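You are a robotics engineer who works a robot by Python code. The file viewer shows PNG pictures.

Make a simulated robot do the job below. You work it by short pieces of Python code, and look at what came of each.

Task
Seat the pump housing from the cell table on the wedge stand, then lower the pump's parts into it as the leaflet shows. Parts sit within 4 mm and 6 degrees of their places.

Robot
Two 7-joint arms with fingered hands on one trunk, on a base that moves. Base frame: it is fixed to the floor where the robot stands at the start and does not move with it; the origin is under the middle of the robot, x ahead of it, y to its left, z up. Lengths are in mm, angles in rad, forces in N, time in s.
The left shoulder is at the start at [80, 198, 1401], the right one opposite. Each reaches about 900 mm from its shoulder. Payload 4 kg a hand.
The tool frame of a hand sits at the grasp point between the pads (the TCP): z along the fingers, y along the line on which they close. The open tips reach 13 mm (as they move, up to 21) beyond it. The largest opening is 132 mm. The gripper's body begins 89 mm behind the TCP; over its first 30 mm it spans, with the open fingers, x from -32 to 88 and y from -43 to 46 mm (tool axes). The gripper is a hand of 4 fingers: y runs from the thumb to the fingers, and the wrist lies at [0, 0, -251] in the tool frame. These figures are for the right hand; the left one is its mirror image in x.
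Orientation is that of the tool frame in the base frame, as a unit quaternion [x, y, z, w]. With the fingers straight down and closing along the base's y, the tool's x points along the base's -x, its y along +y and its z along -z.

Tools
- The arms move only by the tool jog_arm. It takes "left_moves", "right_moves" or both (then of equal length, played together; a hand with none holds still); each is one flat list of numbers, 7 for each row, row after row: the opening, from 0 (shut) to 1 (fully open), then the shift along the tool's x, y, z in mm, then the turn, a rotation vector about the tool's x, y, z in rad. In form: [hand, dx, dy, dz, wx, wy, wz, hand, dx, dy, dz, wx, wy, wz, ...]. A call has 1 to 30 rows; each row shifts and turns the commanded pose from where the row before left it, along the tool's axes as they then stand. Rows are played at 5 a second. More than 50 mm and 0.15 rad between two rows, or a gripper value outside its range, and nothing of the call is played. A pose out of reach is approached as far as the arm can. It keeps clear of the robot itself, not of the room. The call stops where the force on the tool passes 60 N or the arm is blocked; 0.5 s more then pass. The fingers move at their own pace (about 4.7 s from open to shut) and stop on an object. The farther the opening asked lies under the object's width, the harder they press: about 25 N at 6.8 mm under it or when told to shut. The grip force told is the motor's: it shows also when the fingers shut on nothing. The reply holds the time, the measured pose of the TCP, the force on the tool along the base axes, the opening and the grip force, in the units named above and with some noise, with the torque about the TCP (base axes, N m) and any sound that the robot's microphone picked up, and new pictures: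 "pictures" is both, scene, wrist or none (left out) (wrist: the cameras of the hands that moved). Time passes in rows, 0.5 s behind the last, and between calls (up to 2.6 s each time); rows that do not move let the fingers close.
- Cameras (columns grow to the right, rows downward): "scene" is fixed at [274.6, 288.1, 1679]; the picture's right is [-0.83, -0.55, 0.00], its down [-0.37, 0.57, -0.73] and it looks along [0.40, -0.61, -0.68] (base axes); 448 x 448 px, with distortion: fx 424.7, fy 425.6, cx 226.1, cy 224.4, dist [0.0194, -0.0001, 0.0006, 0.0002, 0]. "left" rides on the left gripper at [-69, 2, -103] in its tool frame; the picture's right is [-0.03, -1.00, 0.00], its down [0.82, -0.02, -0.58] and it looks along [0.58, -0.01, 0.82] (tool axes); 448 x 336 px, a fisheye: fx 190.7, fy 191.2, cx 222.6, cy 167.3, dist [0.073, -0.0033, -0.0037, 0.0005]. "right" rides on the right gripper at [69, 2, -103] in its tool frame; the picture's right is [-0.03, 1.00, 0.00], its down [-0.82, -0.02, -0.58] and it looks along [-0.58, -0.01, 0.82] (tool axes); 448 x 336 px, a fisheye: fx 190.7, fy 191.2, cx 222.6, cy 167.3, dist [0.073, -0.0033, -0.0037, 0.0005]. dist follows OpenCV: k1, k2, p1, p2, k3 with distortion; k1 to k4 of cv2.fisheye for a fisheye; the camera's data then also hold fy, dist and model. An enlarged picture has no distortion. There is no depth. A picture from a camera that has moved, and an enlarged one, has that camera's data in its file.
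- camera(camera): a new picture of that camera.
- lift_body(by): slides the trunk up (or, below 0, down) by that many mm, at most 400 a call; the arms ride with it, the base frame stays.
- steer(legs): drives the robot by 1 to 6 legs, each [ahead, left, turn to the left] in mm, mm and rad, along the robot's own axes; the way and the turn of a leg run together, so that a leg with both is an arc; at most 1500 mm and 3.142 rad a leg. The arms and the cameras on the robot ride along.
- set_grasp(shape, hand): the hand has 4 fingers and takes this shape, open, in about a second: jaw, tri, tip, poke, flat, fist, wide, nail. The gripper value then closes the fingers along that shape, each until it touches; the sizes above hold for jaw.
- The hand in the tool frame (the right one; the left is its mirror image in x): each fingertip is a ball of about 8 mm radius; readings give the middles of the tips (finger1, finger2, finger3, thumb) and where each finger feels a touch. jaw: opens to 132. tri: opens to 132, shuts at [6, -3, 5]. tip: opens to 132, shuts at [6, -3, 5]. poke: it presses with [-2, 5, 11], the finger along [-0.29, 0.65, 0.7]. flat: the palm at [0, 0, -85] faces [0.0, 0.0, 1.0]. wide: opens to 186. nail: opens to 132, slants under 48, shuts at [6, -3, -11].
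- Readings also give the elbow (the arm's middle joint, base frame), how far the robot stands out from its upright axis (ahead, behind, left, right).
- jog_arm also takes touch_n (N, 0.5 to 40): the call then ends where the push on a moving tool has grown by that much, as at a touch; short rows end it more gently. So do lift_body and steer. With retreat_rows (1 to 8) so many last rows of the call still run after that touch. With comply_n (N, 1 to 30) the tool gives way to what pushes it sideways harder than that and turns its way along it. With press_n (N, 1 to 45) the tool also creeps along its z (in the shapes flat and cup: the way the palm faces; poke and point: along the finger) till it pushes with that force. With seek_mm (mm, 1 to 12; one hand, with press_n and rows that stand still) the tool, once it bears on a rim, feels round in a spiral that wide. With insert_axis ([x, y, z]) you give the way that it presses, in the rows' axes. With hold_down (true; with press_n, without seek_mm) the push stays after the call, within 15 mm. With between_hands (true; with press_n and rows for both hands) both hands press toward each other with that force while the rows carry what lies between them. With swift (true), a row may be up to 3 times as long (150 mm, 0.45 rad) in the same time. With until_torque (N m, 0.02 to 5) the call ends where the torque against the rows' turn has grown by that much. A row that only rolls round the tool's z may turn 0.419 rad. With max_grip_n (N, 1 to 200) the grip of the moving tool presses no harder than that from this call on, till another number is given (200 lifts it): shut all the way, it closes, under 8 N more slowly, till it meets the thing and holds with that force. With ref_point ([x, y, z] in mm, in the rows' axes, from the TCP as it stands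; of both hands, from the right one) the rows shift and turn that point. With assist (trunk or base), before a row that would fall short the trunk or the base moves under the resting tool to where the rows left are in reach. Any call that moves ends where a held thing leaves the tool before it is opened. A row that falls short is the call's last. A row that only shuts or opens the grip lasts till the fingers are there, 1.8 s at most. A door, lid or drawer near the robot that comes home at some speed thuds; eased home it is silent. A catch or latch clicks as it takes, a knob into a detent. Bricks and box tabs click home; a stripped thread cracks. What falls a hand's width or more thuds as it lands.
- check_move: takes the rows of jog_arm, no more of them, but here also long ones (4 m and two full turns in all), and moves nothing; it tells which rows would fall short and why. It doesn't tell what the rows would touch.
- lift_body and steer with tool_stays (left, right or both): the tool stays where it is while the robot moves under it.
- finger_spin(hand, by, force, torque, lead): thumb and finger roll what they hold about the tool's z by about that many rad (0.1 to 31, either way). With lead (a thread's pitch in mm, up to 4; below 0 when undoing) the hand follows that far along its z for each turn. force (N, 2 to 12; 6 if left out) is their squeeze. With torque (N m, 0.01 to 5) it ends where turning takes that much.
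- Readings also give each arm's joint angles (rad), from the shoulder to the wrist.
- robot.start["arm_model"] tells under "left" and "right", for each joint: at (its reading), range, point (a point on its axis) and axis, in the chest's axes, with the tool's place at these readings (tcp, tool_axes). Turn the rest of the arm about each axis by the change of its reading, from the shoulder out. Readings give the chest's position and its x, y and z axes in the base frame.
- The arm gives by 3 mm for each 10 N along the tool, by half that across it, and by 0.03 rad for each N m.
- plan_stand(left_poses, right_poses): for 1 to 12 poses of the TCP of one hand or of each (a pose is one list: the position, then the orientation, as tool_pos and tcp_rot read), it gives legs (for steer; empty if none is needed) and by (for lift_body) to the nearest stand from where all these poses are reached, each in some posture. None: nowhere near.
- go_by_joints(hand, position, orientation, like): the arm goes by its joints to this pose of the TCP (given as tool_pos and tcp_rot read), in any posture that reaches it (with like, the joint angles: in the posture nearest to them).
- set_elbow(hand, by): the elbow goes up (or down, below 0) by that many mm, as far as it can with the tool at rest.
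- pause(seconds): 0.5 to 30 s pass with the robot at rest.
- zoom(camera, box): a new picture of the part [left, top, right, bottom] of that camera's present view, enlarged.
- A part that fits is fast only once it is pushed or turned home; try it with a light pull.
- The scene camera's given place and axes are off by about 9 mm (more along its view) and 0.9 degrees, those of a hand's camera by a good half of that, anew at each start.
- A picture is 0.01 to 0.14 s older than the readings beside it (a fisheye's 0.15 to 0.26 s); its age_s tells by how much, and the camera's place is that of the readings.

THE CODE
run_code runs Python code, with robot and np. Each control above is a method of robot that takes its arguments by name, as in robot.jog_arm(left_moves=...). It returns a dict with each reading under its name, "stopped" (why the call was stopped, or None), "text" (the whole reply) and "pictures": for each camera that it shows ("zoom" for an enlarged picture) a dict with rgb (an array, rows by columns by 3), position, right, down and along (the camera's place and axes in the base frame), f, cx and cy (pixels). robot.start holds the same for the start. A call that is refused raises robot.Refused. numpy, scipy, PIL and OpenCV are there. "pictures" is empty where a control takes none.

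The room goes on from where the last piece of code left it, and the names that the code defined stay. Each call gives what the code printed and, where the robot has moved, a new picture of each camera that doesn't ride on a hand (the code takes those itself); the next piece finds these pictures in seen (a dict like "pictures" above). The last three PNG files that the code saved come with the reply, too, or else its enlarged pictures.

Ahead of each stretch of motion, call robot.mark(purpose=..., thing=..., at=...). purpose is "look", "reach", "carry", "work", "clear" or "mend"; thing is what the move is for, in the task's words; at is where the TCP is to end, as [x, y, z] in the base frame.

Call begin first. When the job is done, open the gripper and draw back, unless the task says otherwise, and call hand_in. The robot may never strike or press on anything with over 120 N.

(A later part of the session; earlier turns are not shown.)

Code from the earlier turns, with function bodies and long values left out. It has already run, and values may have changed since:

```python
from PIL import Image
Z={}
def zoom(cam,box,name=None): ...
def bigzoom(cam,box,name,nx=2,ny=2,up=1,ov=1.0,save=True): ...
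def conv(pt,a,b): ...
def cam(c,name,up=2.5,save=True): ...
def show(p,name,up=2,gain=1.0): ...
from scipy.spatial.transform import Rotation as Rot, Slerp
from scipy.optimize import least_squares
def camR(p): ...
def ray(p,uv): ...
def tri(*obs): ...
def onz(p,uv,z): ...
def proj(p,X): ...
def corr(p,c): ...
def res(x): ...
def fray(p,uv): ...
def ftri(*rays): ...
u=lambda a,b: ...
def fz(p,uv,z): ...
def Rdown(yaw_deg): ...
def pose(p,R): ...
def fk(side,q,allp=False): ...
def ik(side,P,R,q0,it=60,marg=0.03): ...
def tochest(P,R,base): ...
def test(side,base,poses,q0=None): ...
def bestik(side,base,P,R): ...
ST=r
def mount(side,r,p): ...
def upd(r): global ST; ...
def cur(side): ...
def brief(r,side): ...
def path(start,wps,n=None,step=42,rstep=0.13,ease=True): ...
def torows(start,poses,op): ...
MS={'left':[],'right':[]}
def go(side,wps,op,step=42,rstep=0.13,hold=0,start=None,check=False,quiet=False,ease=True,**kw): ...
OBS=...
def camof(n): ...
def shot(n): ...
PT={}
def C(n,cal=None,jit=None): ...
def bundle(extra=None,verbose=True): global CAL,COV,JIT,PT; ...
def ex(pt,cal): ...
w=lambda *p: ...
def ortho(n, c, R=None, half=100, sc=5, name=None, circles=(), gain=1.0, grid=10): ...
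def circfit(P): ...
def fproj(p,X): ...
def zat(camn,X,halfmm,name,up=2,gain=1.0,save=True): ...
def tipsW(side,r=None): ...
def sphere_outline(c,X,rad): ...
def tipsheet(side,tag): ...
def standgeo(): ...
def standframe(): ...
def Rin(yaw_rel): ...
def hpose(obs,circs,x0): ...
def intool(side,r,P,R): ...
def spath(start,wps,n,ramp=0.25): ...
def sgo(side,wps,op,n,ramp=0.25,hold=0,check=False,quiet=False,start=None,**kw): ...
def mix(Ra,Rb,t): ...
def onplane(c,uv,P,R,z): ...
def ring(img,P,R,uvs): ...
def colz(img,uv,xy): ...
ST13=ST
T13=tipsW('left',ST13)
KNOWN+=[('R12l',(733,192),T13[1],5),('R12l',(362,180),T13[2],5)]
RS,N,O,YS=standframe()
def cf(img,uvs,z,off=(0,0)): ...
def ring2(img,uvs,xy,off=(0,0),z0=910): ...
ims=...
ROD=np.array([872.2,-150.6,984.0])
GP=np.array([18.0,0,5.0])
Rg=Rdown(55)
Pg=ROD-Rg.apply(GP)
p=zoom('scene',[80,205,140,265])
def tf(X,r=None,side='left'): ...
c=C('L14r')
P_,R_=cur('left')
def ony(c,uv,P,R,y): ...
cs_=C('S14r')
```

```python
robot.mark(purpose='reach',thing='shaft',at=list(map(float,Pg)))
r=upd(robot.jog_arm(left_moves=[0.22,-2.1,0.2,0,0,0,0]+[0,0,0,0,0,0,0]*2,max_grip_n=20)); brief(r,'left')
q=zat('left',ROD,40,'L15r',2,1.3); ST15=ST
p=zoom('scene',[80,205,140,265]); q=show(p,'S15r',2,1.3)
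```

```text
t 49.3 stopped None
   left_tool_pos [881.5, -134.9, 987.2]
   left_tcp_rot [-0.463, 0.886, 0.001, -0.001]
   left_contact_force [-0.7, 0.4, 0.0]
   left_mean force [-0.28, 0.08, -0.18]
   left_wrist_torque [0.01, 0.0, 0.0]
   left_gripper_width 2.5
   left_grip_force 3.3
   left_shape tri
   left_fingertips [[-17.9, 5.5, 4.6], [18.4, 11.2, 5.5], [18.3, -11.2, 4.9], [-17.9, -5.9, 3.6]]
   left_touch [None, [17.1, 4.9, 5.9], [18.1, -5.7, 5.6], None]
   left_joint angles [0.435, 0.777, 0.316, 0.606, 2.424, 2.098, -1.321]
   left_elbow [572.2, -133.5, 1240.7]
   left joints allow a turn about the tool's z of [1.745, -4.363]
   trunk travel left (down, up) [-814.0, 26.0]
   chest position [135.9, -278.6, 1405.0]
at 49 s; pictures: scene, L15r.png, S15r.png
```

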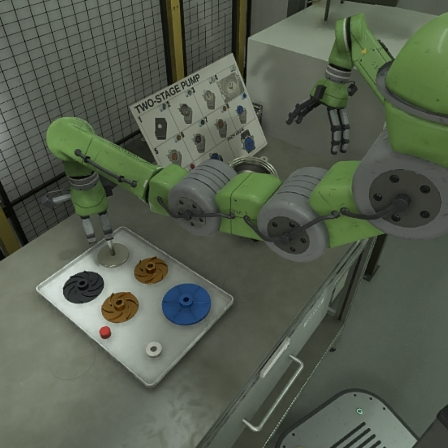

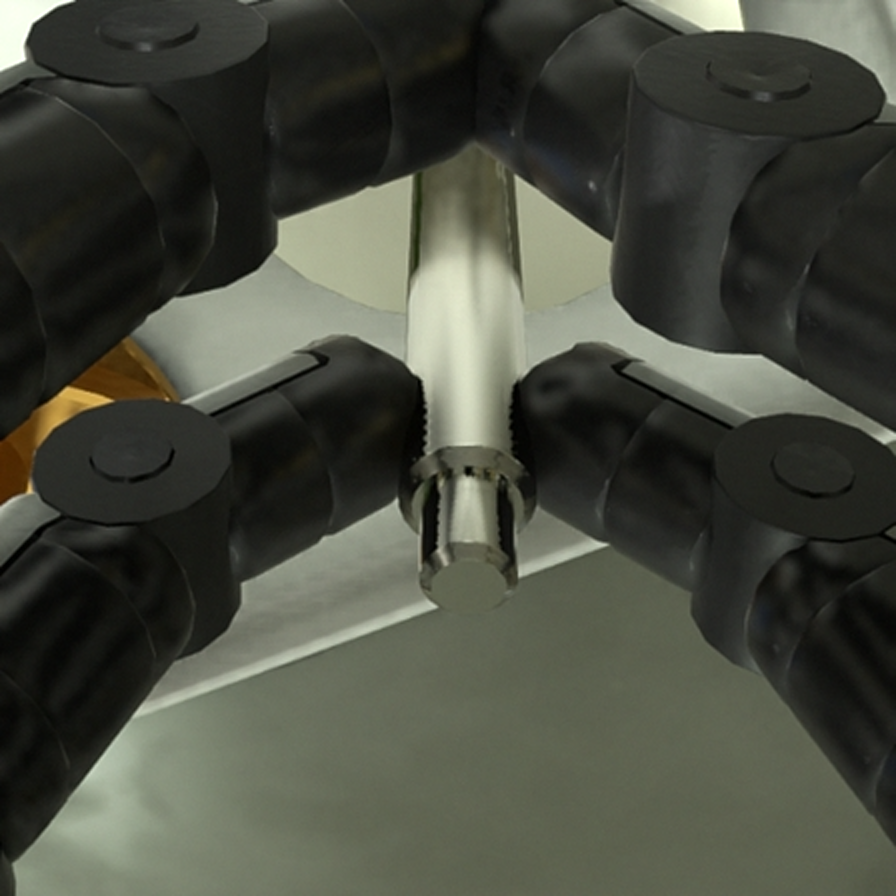

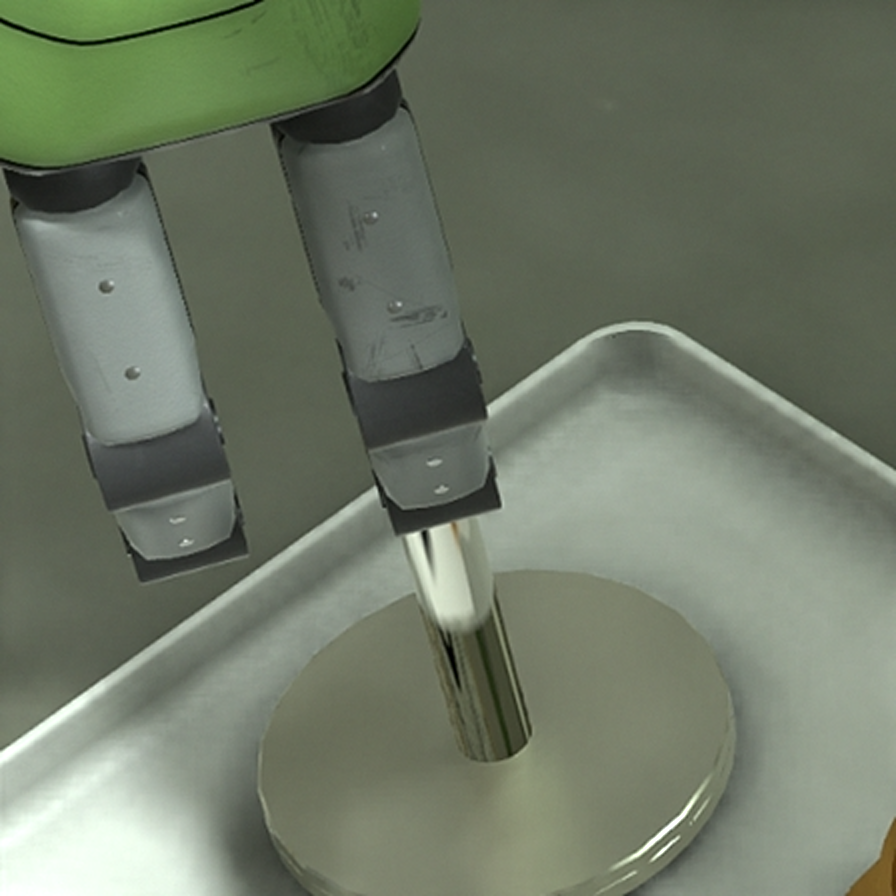

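```python
r=upd(robot.jog_arm(left_moves=[0,0,0,0,0,0,0]*2,max_grip_n=200)); brief(r,'left')
q=zat('left',ROD,40,'L16r',2,1.3); ST16=ST
```

```text
t 50.2 stopped None
   left_tool_pos [881.6, -134.9, 987.0]
   left_tcp_rot [-0.463, 0.886, 0.001, -0.001]
   left_contact_force [-0.7, 0.3, -0.8]
   left_mean force [-0.18, 0.0, -0.16]
   left_wrist_torque [0.01, 0.0, 0.01]
   left_gripper_width 5.2
   left_grip_force 2.6
   left_shape tri
   left_fingertips [[-18.2, 4.4, 3.2], [18.0, 10.4, 5.1], [18.3, -11.2, 4.9], [-17.8, -5.8, 2.6]]
   left_touch [None, [17.9, 4.3, 4.9], [18.3, -7.3, 5.4], None]
   left_joint angles [0.435, 0.775, 0.316, 0.606, 2.424, 2.098, -1.321]
   left_elbow [571.9, -136.1, 1237.6]
   left joints allow a turn about the tool's z of [1.745, -4.363]
   trunk travel left (down, up) [-814.0, 26.0]
   chest position [136.0, -278.6, 1405.0]
at 50 s; pictures: scene, L16r.png
```

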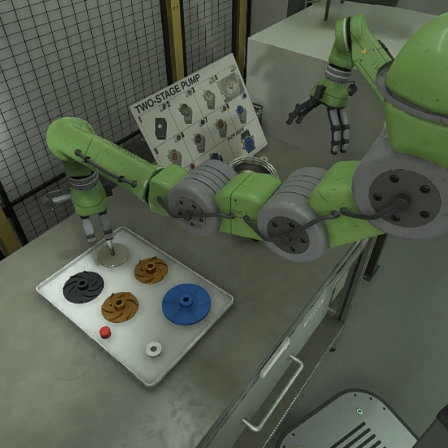

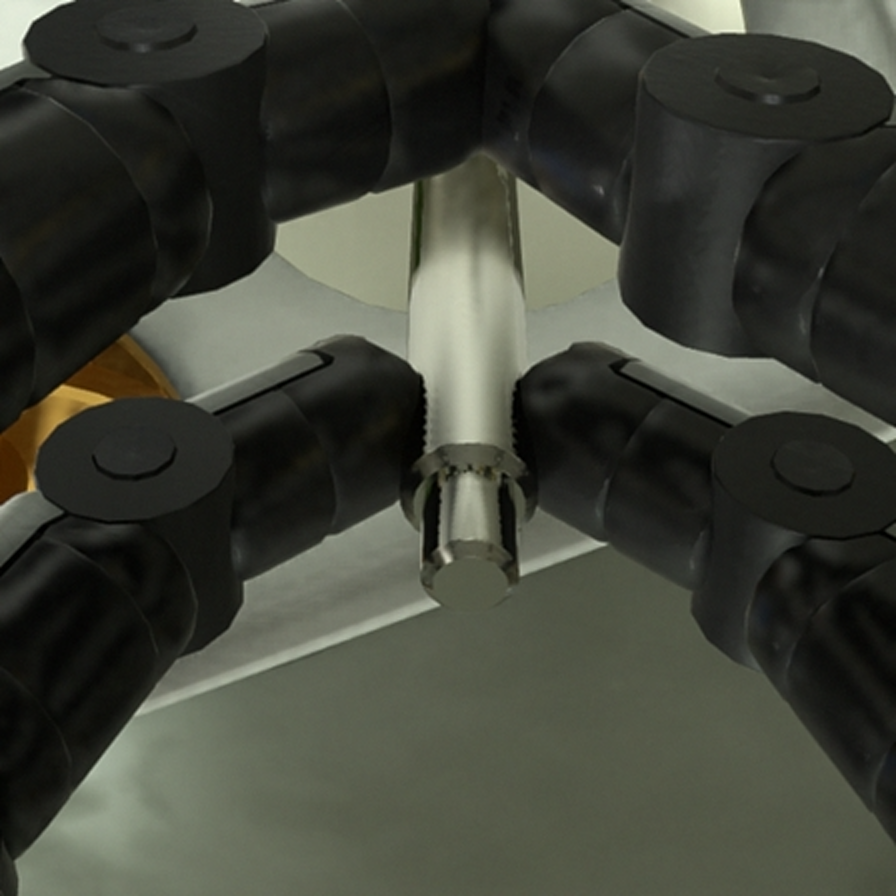

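```python
robot.mark(purpose='carry',thing='shaft',at=list(map(float,O+N*96)))
rows=[]
for d in [1,2,4,6,6,4,2]: rows+=[0,0,0,-d,0,0,0]
r=upd(robot.jog_arm(left_moves=rows)); brief(r,'left')
q=zat('left',ROD+[0,0,25],40,'L17r',2,1.3); ST17=ST
p=zoom('scene',[80,205,140,265]); q=show(p,'S17r',2,1.3)
```

```text
t 52.1 stopped None
   left_tool_pos [881.7, -133.8, 1012.1]
   left_tcp_rot [-0.464, 0.886, 0.002, 0.0]
   left_contact_force [-0.1, 0.1, -2.6]
   left_wrist_torque [0.03, -0.02, -0.03]
   left_gripper_width 7.4
   left_grip_force 3.1
   left_shape tri
   left_fingertips [[-17.9, 4.2, 2.6], [17.5, 10.8, 6.3], [17.9, -11.9, 6.0], [-18.4, -6.8, 1.8]]
   left_touch [None, [18.3, 5.0, 5.8], [17.0, -6.9, 6.0], None]
   left_joint angles [0.435, 0.763, 0.382, 0.607, 2.374, 2.183, -1.372]
   left_elbow [570.9, -135.5, 1246.7]
   left joints allow a turn about the tool's z of [1.745, -4.363]
   trunk travel left (down, up) [-814.0, 26.0]
   chest position [136.5, -278.5, 1405.0]
at 53 s; pictures: scene, L17r.png, S17r.png
```

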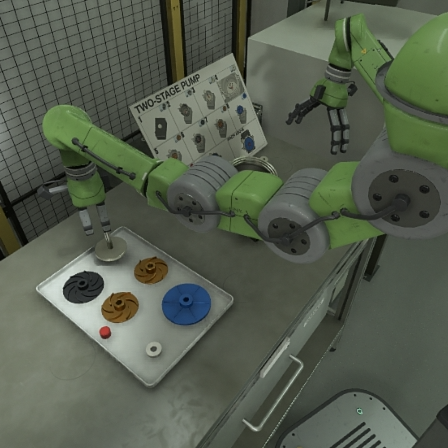

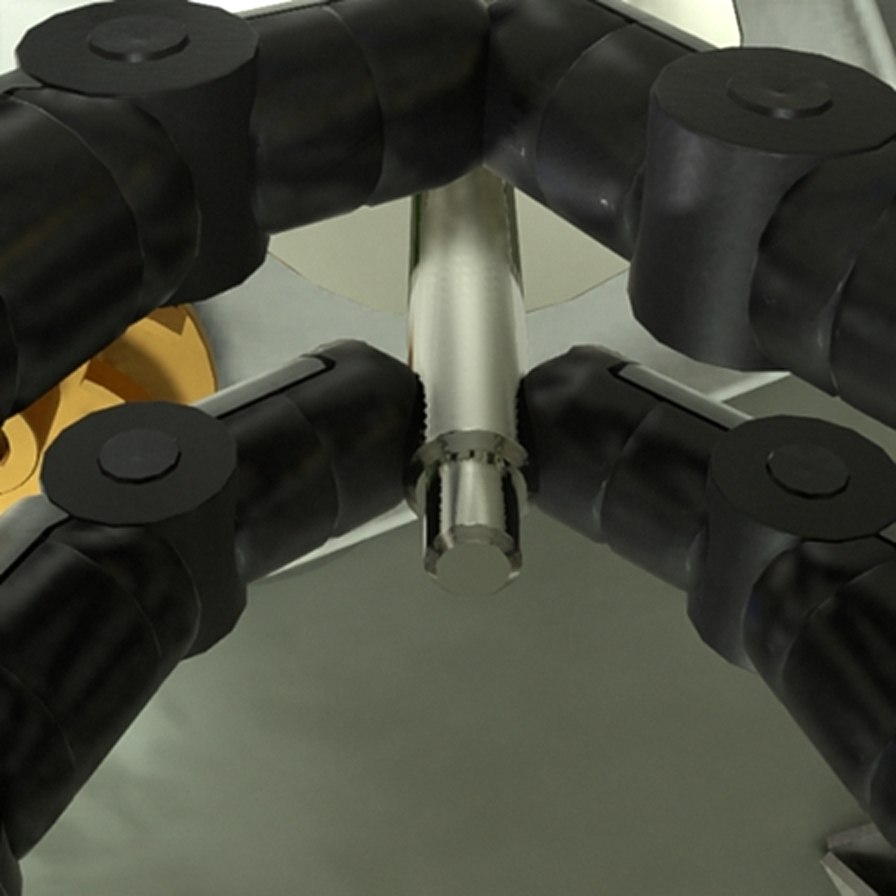

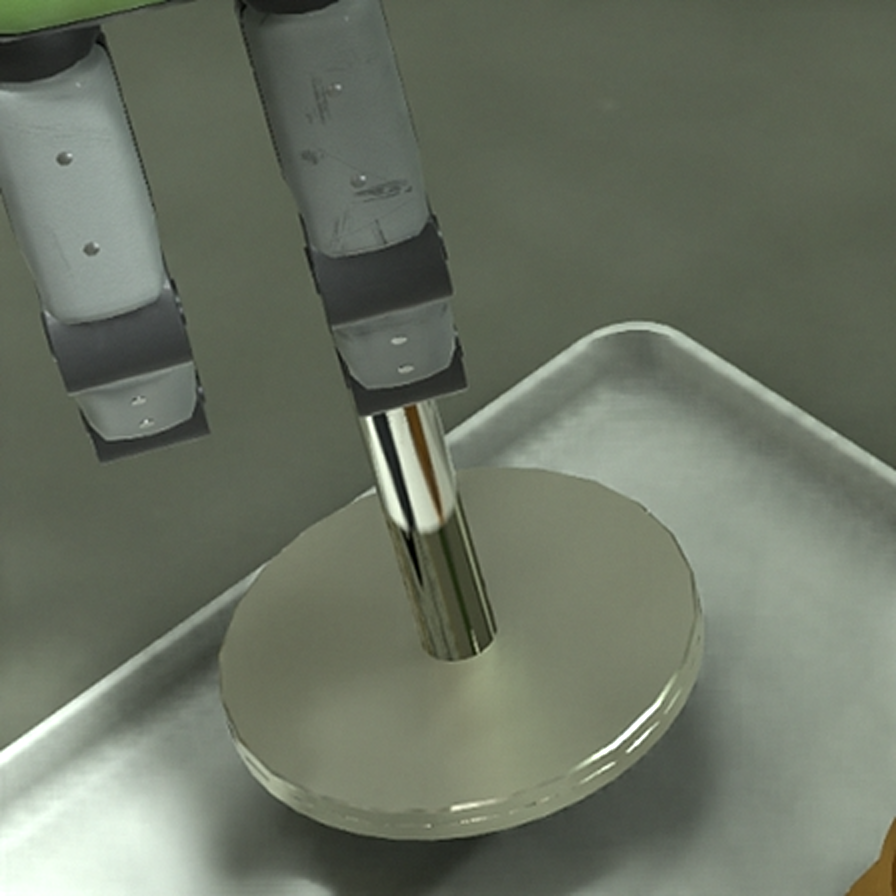

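```python
r=upd(robot.pause(seconds=1.0)); brief(r,'left')
q=zat('left',ROD+[0,0,25],40,'L18r',2,1.3); ST18=ST
for n_ in('L15r','L16r','L17r','L18r'): print(Z[n_]['f'],Z[n_]['cx'],Z[n_]['cy'])
```

```text
t 56.2 stopped None
   left_tool_pos [883.8, -135.0, 1013.5]
   left_tcp_rot [-0.463, 0.886, 0.003, 0.0]
   left_contact_force [0.5, -0.5, -0.1]
   left_mean force [-0.31, -0.22, -0.06]
   left_wrist_torque [0.02, -0.02, -0.02]
   left_gripper_width 4.7
   left_grip_force 0.1
   left_shape tri
   left_fingertips [[-18.6, 9.6, 5.9], [18.5, 7.0, 6.1], [18.4, -8.2, 6.8], [-18.3, -13.3, 5.1]]
   left_joint angles [0.435, 0.764, 0.382, 0.606, 2.374, 2.185, -1.372]
   left_elbow [570.9, -135.5, 1246.7]
   trunk travel left (down, up) [-814.0, 26.0]
   chest position [135.9, -278.6, 1405.0]
1466.0 441.1 342.3
1464.4 441.7 340.5
1451.0 439.5 344.7
1466.0 449.7 339.9
at 56 s; pictures: scene, L18r.png
```

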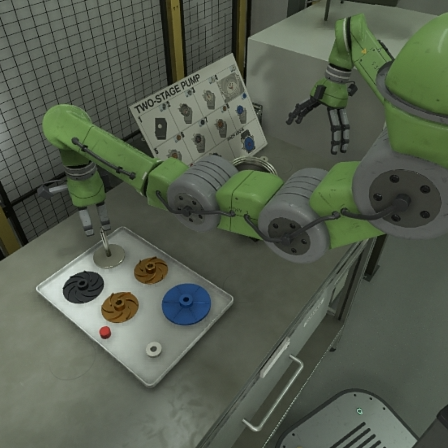

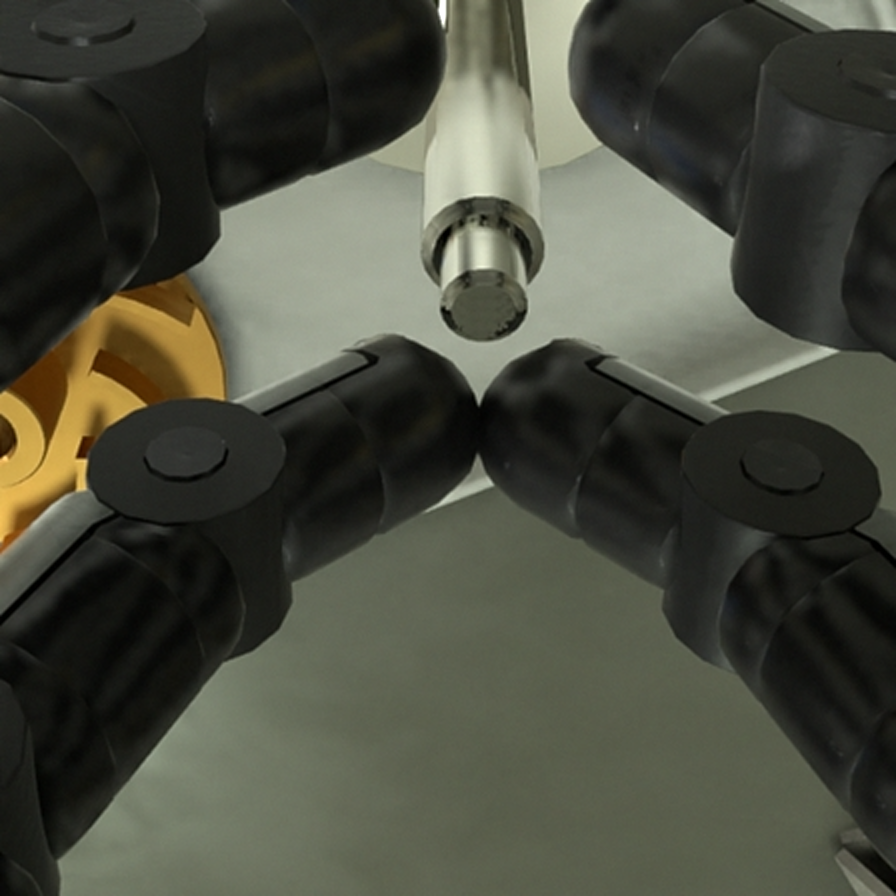

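```python
c=C('L18r'); top=onz(c,(484,311),1005); print(top,tf(top))
p=zoom('scene',[80,215,140,275]); q=show(p,'S18r',2,1.3)
print(proj(C('S18r'),[top,top-[0,0,92.5]]))
p=cam('left','L18',2)
```

```text
[ 878.43 -141.76 1005.  ] [8.63 0.5  8.48]
[[314.83 196.06]
 [429.89 602.44]]
at 56 s; pictures: S18r.png, L18.png
```

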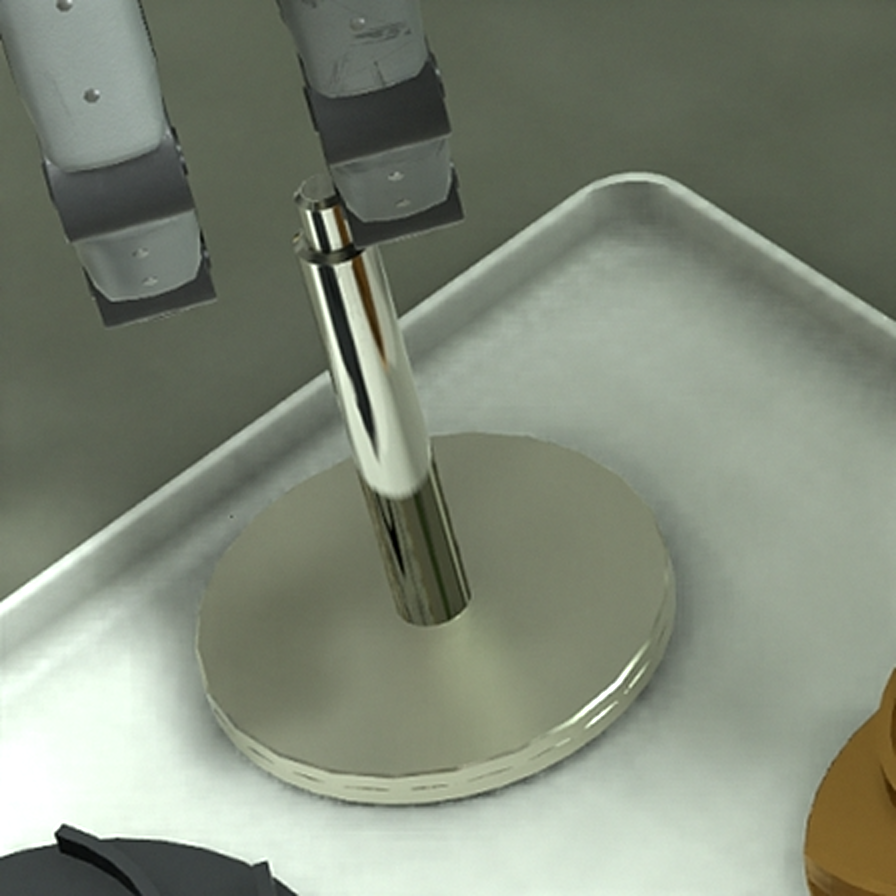

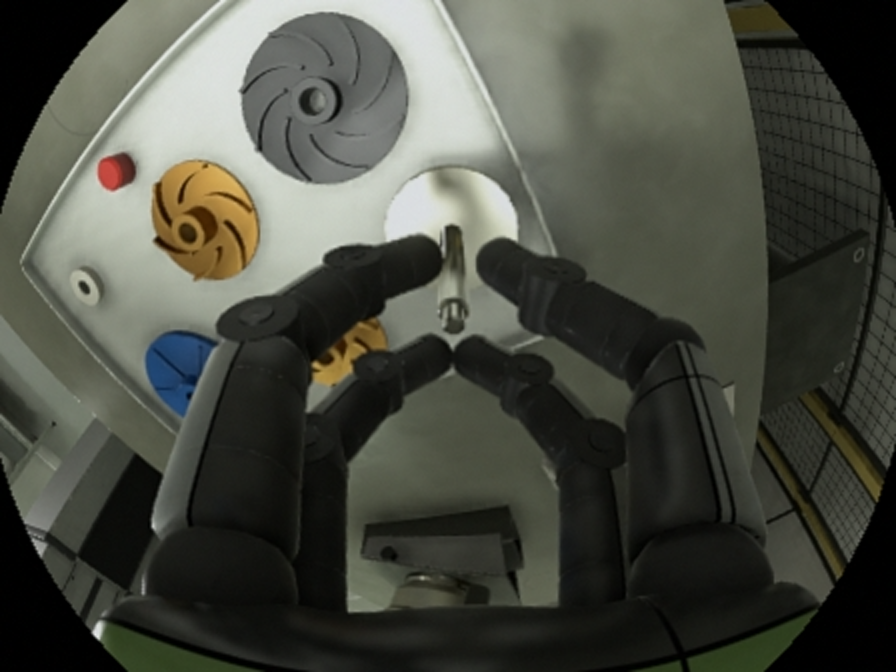

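```python
ROD=np.array([878.2,-141.8,974.0]); GP=np.array([-18.1,-0.7,5.0]); Pg=ROD-Rg.apply(GP)
robot.mark(purpose='mend',thing='shaft',at=list(map(float,Pg)))
rows=[]
for dx,dz in [(1,0),(3,1),(4,5),(6,9),(6,9),(4.5,7),(2.2,3)]: rows+=[0.2,dx,1/7,dz,0,0,0]
r=upd(robot.jog_arm(left_moves=rows)); brief(r,'left'); print(Pg)
q=zat('left',ROD,40,'L19r',2,1.3); ST19=ST
p=zoom('scene',[80,215,140,275]); q=show(p,'S19r',2,1.3)
```

```text
t 58.1 stopped None
   left_tool_pos [865.1, -157.7, 980.2]
   left_tcp_rot [-0.463, 0.886, 0.002, 0.0]
   left_contact_force [-0.4, -0.4, -0.6]
   left_wrist_torque [-0.01, 0.0, 0.03]
   left_gripper_width 25.4
   left_grip_force 0.2
   left_shape tri
   left_fingertips [[-18.0, 21.5, 4.5], [18.3, 21.2, 5.4], [18.1, -21.2, 6.2], [-17.6, -20.8, 5.0]]
   left_joint angles [0.396, 0.668, 0.386, 0.677, 2.396, 2.147, -1.311]
   left_elbow [558.1, -144.7, 1220.7]
   left joints allow a turn about the tool's z of [1.745, -4.363]
   trunk travel left (down, up) [-814.0, 26.0]
   chest position [135.9, -278.7, 1405.0]
[ 867.24 -156.23  979.  ]
at 58 s; pictures: scene, L19r.png, S19r.png
```

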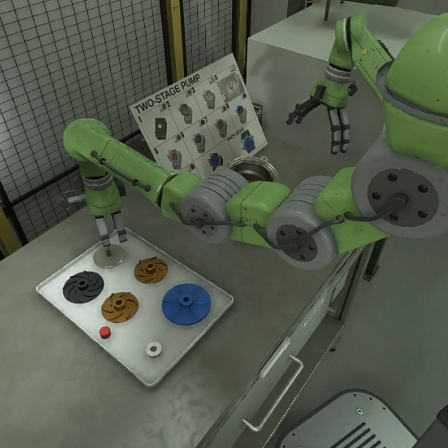

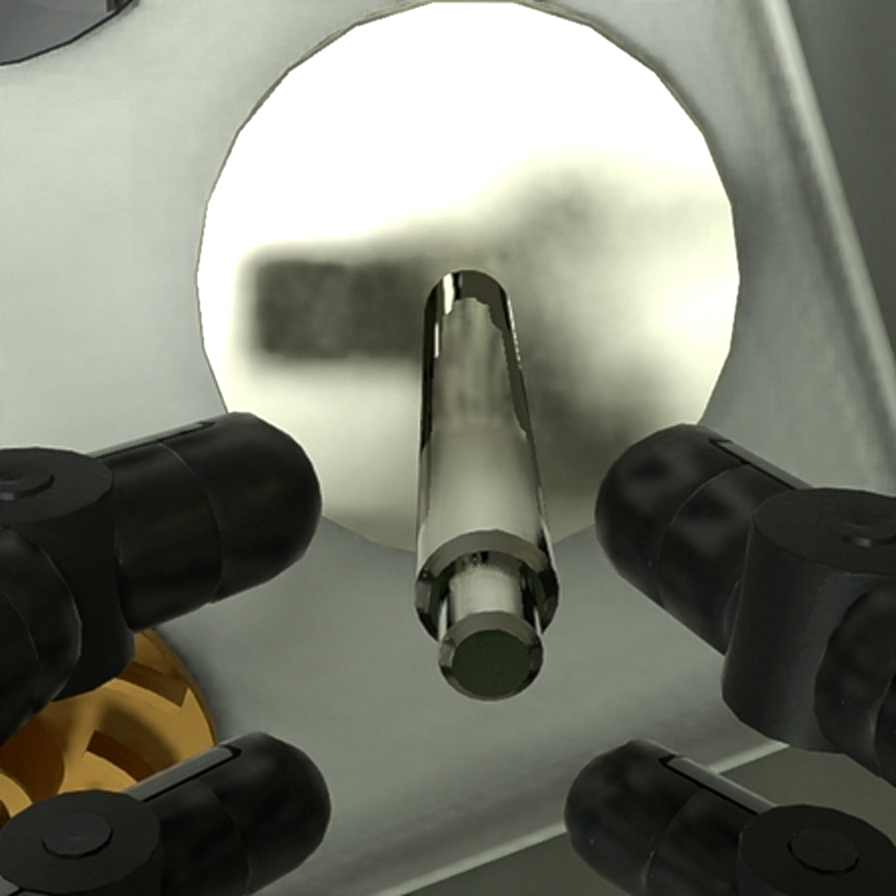

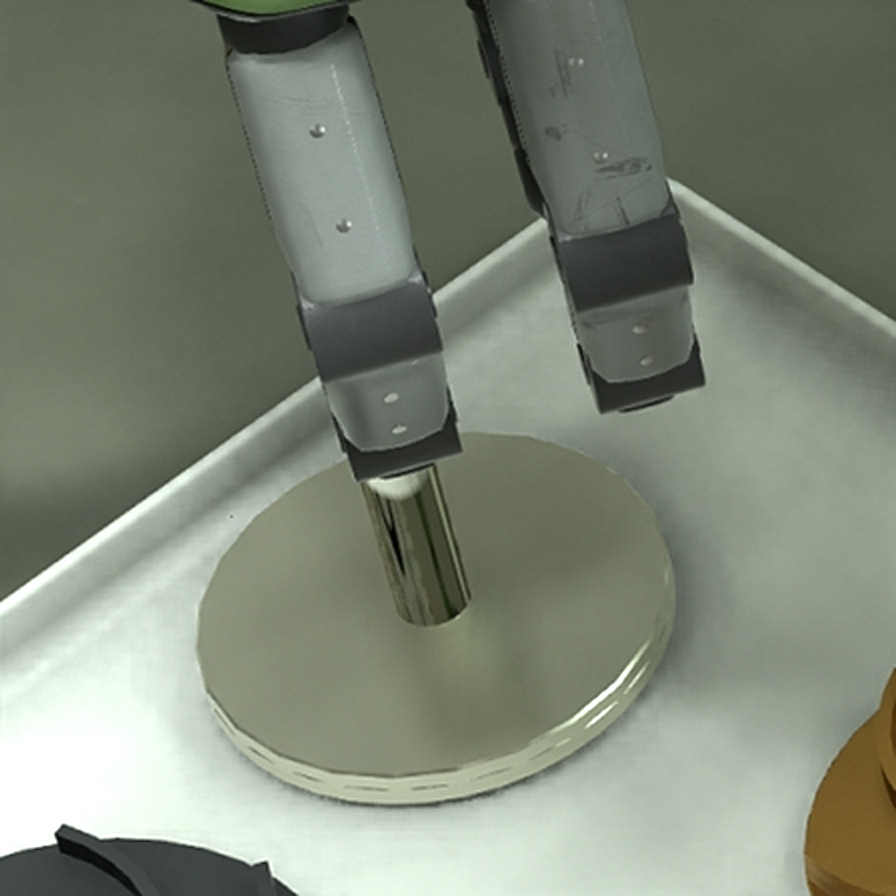

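```python
c=C('L19r'); P_,R_=cur('left'); print('rod top',tf(onz(c,(491,662),1005)),'base',tf(onz(c,(468,314),912.5)))
for uv in [(228,504),(690,518),(254,806),(640,812)]: print(onplane(c,uv,P_,R_,5.2))
cs_=C('S19r')
print('scene: nail',ony(cs_,(406,475),P_,R_,25),'k3',ony(cs_,(410,468),P_,R_,44),'other nail',ony(cs_,(647,405),P_,R_,25),'rod',ony(cs_,(406,510),P_,R_,-1),ony(cs_,(432,602),P_,R_,-1))
```

```text
rod top [-17.86  -1.91 -24.77] base [-17.44  -2.71  67.72]
[-16.65  22.04   5.2 ]
[-16.25 -22.57   5.2 ]
[20.35 21.77  5.2 ]
[ 20.21 -22.29   5.2 ]
scene: nail [-19.1   25.    11.66] k3 [-18.46  44.    -8.2 ] other nail [18.43 25.   11.06] rod [-20.29  -1.    44.77] [-20.25  -1.    66.66]
at 58 s; pictures: none, as the robot has not moved
```

```python
robot.mark(purpose='mend',thing='shaft',at=list(map(float,Pg)))
r=upd(robot.jog_arm(left_moves=[0.2,-1.5,-1.9,0,0,0,0]+[0,0,0,0,0,0,0]*2,max_grip_n=15)); brief(r,'left')
q=zat('left',ROD,40,'L20r',2,1.3); ST20=ST
p=zoom('scene',[80,215,140,275]); q=show(p,'S20r',2,1.3)
```

```text
t 60.1 stopped None
   left_tool_pos [867.5, -156.4, 980.4]
   left_tcp_rot [-0.463, 0.886, 0.001, -0.001]
   left_contact_force [1.9, 0.1, 0.9]
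   left_mean force [0.37, 0.13, 0.38]
   left_wrist_torque [-0.01, 0.0, -0.02]
   left_gripper_width 3.5
   left_grip_force 14.7
   left_shape tri
   left_fingertips [[-18.5, 10.6, 5.2], [18.8, 5.2, 2.9], [18.7, -5.1, 4.2], [-18.2, -10.6, 4.5]]
   left_touch [[-18.3, 7.6, 4.7], None, None, [-18.4, -6.5, 5.2]]
   left_joint angles [0.396, 0.684, 0.372, 0.665, 2.403, 2.136, -1.306]
   left_elbow [557.6, -145.5, 1226.3]
   left joints allow a turn about the tool's z of [1.745, -4.363]
   trunk travel left (down, up) [-814.0, 26.0]
   chest position [136.2, -278.7, 1405.0]
at 60 s; pictures: scene, L20r.png, S20r.png
```

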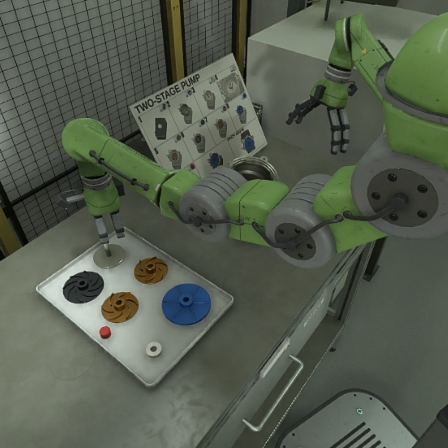

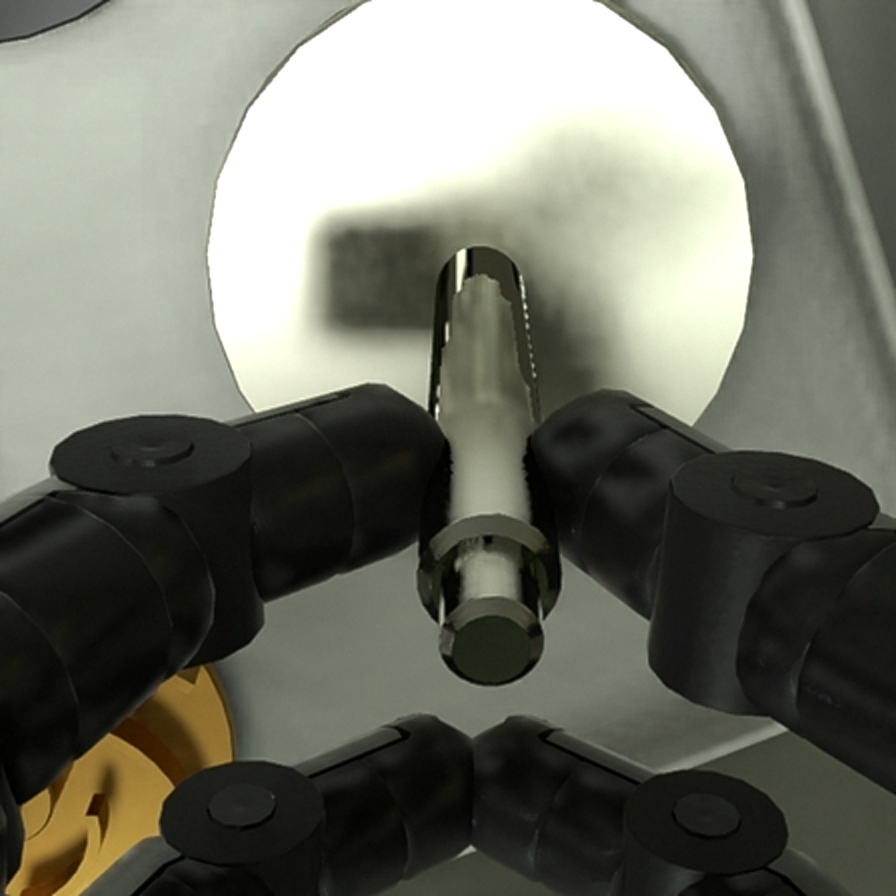

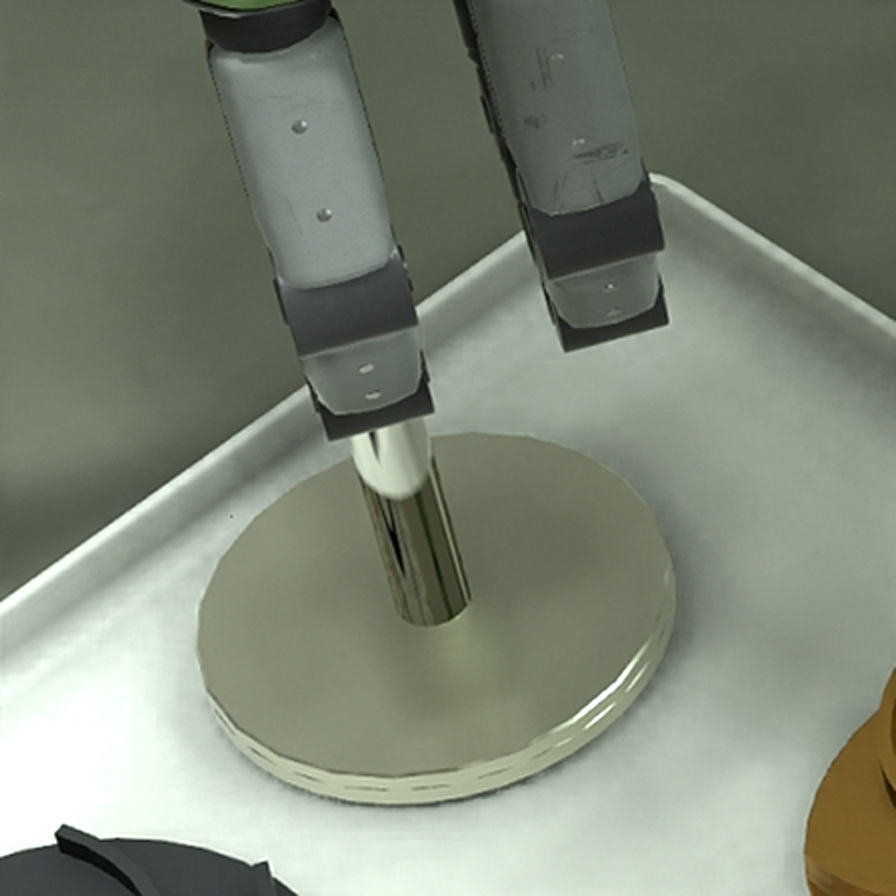

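```python
BOX=[170,80,280,190]
q=show(zoom('left',BOX),'L20b',2,1.3)
robot.mark(purpose='carry',thing='shaft',at=list(map(float,O+N*88)))
rows=[]
for d in [1,2,3,3,1,0,0,0]: rows+=[0,0,0,-d,0,0,0]
r=upd(robot.jog_arm(left_moves=rows)); brief(r,'left')
q=show(zoom('left',BOX),'L21b',2,1.3); ST21=ST
```

```text
t 61.8 stopped None
   left_tool_pos [866.3, -157.0, 988.6]
   left_tcp_rot [-0.463, 0.886, 0.001, -0.002]
   left_contact_force [0.3, -0.2, -1.9]
   left_mean force [0.21, -0.19, -2.51]
   left_wrist_torque [-0.05, 0.03, 0.0]
   left_gripper_width 4.0
   left_grip_force 14.7
   left_shape tri
   left_fingertips [[-18.5, 10.6, 5.2], [18.8, 5.2, 2.9], [18.7, -5.1, 4.2], [-18.2, -10.6, 4.5]]
   left_touch [[-17.8, 5.4, 4.2], None, None, [-17.7, -5.8, 4.7]]
   left_joint angles [0.396, 0.677, 0.4, 0.668, 2.382, 2.173, -1.328]
   left_elbow [560.7, -141.9, 1227.5]
   left joints allow a turn about the tool's z of [1.745, -4.363]
   trunk travel left (down, up) [-814.0, 26.0]
   chest position [136.4, -278.6, 1405.0]
at 62 s; pictures: scene, L20b.png, L21b.png
```

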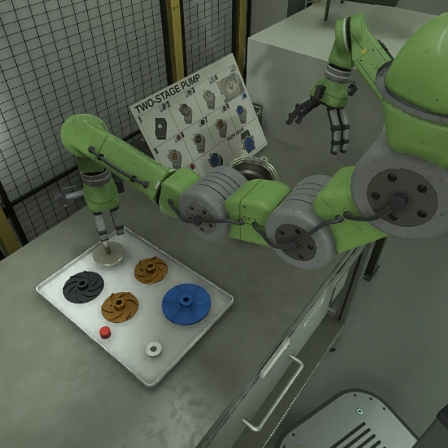

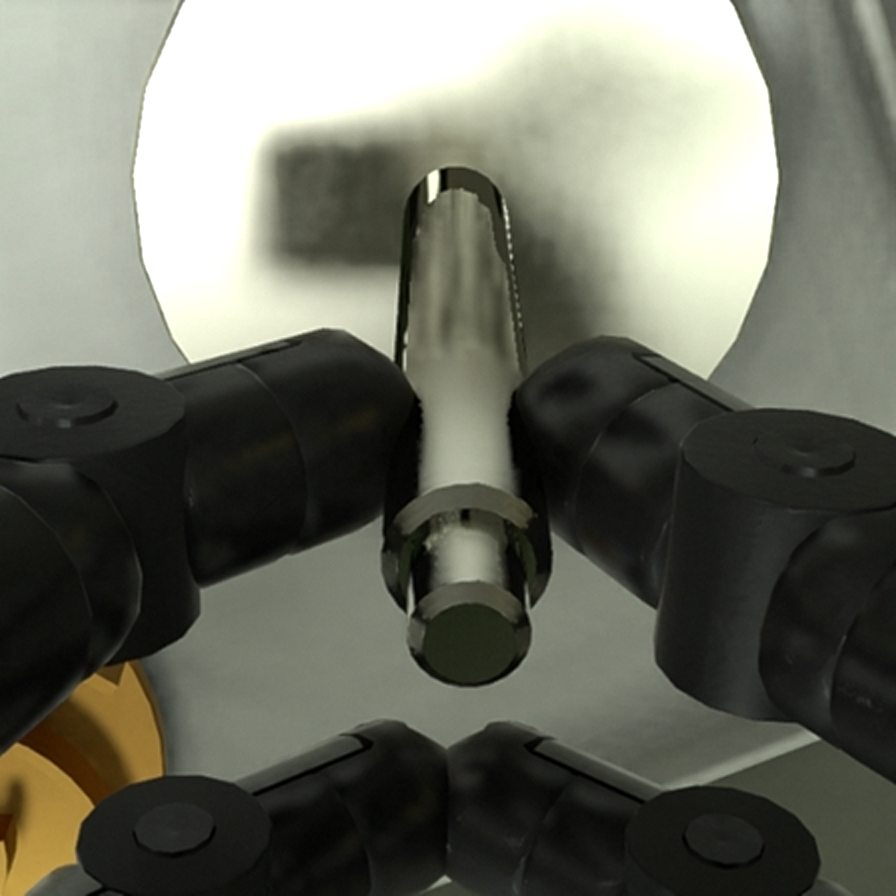

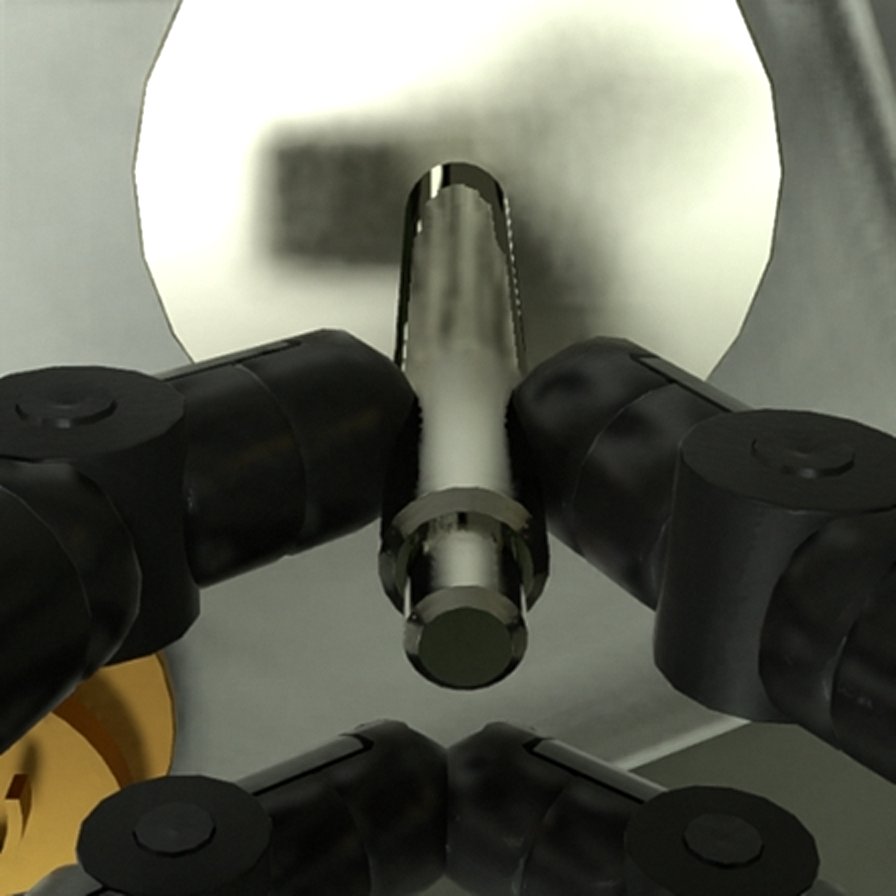

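```python
SB=np.array([-18.5,-0.2,75.0])   # shaft's underside in the tool frame
OH=O+RS.apply([0.4,-0.3,0])
def tgt(pt,h,R,dxy=(0,0)): return OH+RS.apply([dxy[0],dxy[1],h])-R.apply(pt)
Rt1=Rin(90); R0_=cur('left')[1]
W=[([845,-165,1050],mix(R0_,Rt1,.05)),([720,-270,1142],mix(R0_,Rt1,.55)),([648,-385,1156],mix(R0_,Rt1,.95)),(tgt(SB,101,Rt1),Rt1)]
print(W[-1][0])
for p_,R_ in spath(cur('left'),W,26)[12:]: print(RS.inv().apply(p_+R_.apply(SB)-O))
robot.mark(purpose='carry',thing='shaft',at=list(map(float,tgt(SB,12.3,Rt1))))
r=sgo('left',W,0,26)
if r:
    ST22=ST; p=cam('left','L22',2,False)
    q=bigzoom('left',[130,30,320,220],'L22h',2,2,up=1.3)
    q=bigzoom('scene',[206,120,296,210],'S22h',2,2,up=1.3)
    q=zat('right',O+N*115,80,'R12_22',2.2,1.2)
```

```text
[ 630.39 -453.36 1140.04]
[ 36.14 218.38  88.35]
[ 29.3  200.19  94.94]
[ 23.06 181.68 100.11]
[ 17.13 161.7  104.96]
[ 11.76 140.73 109.28]
[  7.21 119.24 112.85]
[  3.73  97.68 115.46]
[  1.56  76.51 116.87]
[  0.59  56.41 116.33]
[ -0.05  37.8  112.98]
[ -0.24  21.91 108.58]
[ -0.05   9.81 104.59]
[  0.26   2.26 101.92]
[  0.4  -0.3 101. ]
t 68.0 stopped None
   left_tool_pos [633.6, -453.5, 1140.2]
   left_tcp_rot [-0.596, 0.795, -0.093, 0.069]
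   left_contact_force [-0.3, 0.3, -2.9]
   left_wrist_torque [-0.04, 0.03, 0.0]
   left_gripper_width 3.8
   left_grip_force 15.2
   left_shape tri
   left_fingertips [[-18.5, 10.6, 5.2], [18.8, 5.2, 2.9], [18.7, -5.1, 4.2], [-18.2, -10.6, 4.5]]
   left_touch [[-18.0, 6.1, 6.1], None, None, [-17.9, -6.1, 5.0]]
   left_joint angles [-0.374, -0.11, 1.386, 0.956, 1.838, 2.731, -0.719]
   left_elbow [394.1, -240.9, 1228.0]
   left joints allow a turn about the tool's z of [2.443, -3.84]
   trunk travel left (down, up) [-814.0, 26.0]
   chest position [136.0, -279.6, 1407.5]
at 68 s; pictures: scene, L22h.png, S22h.png, R12_22.png
```

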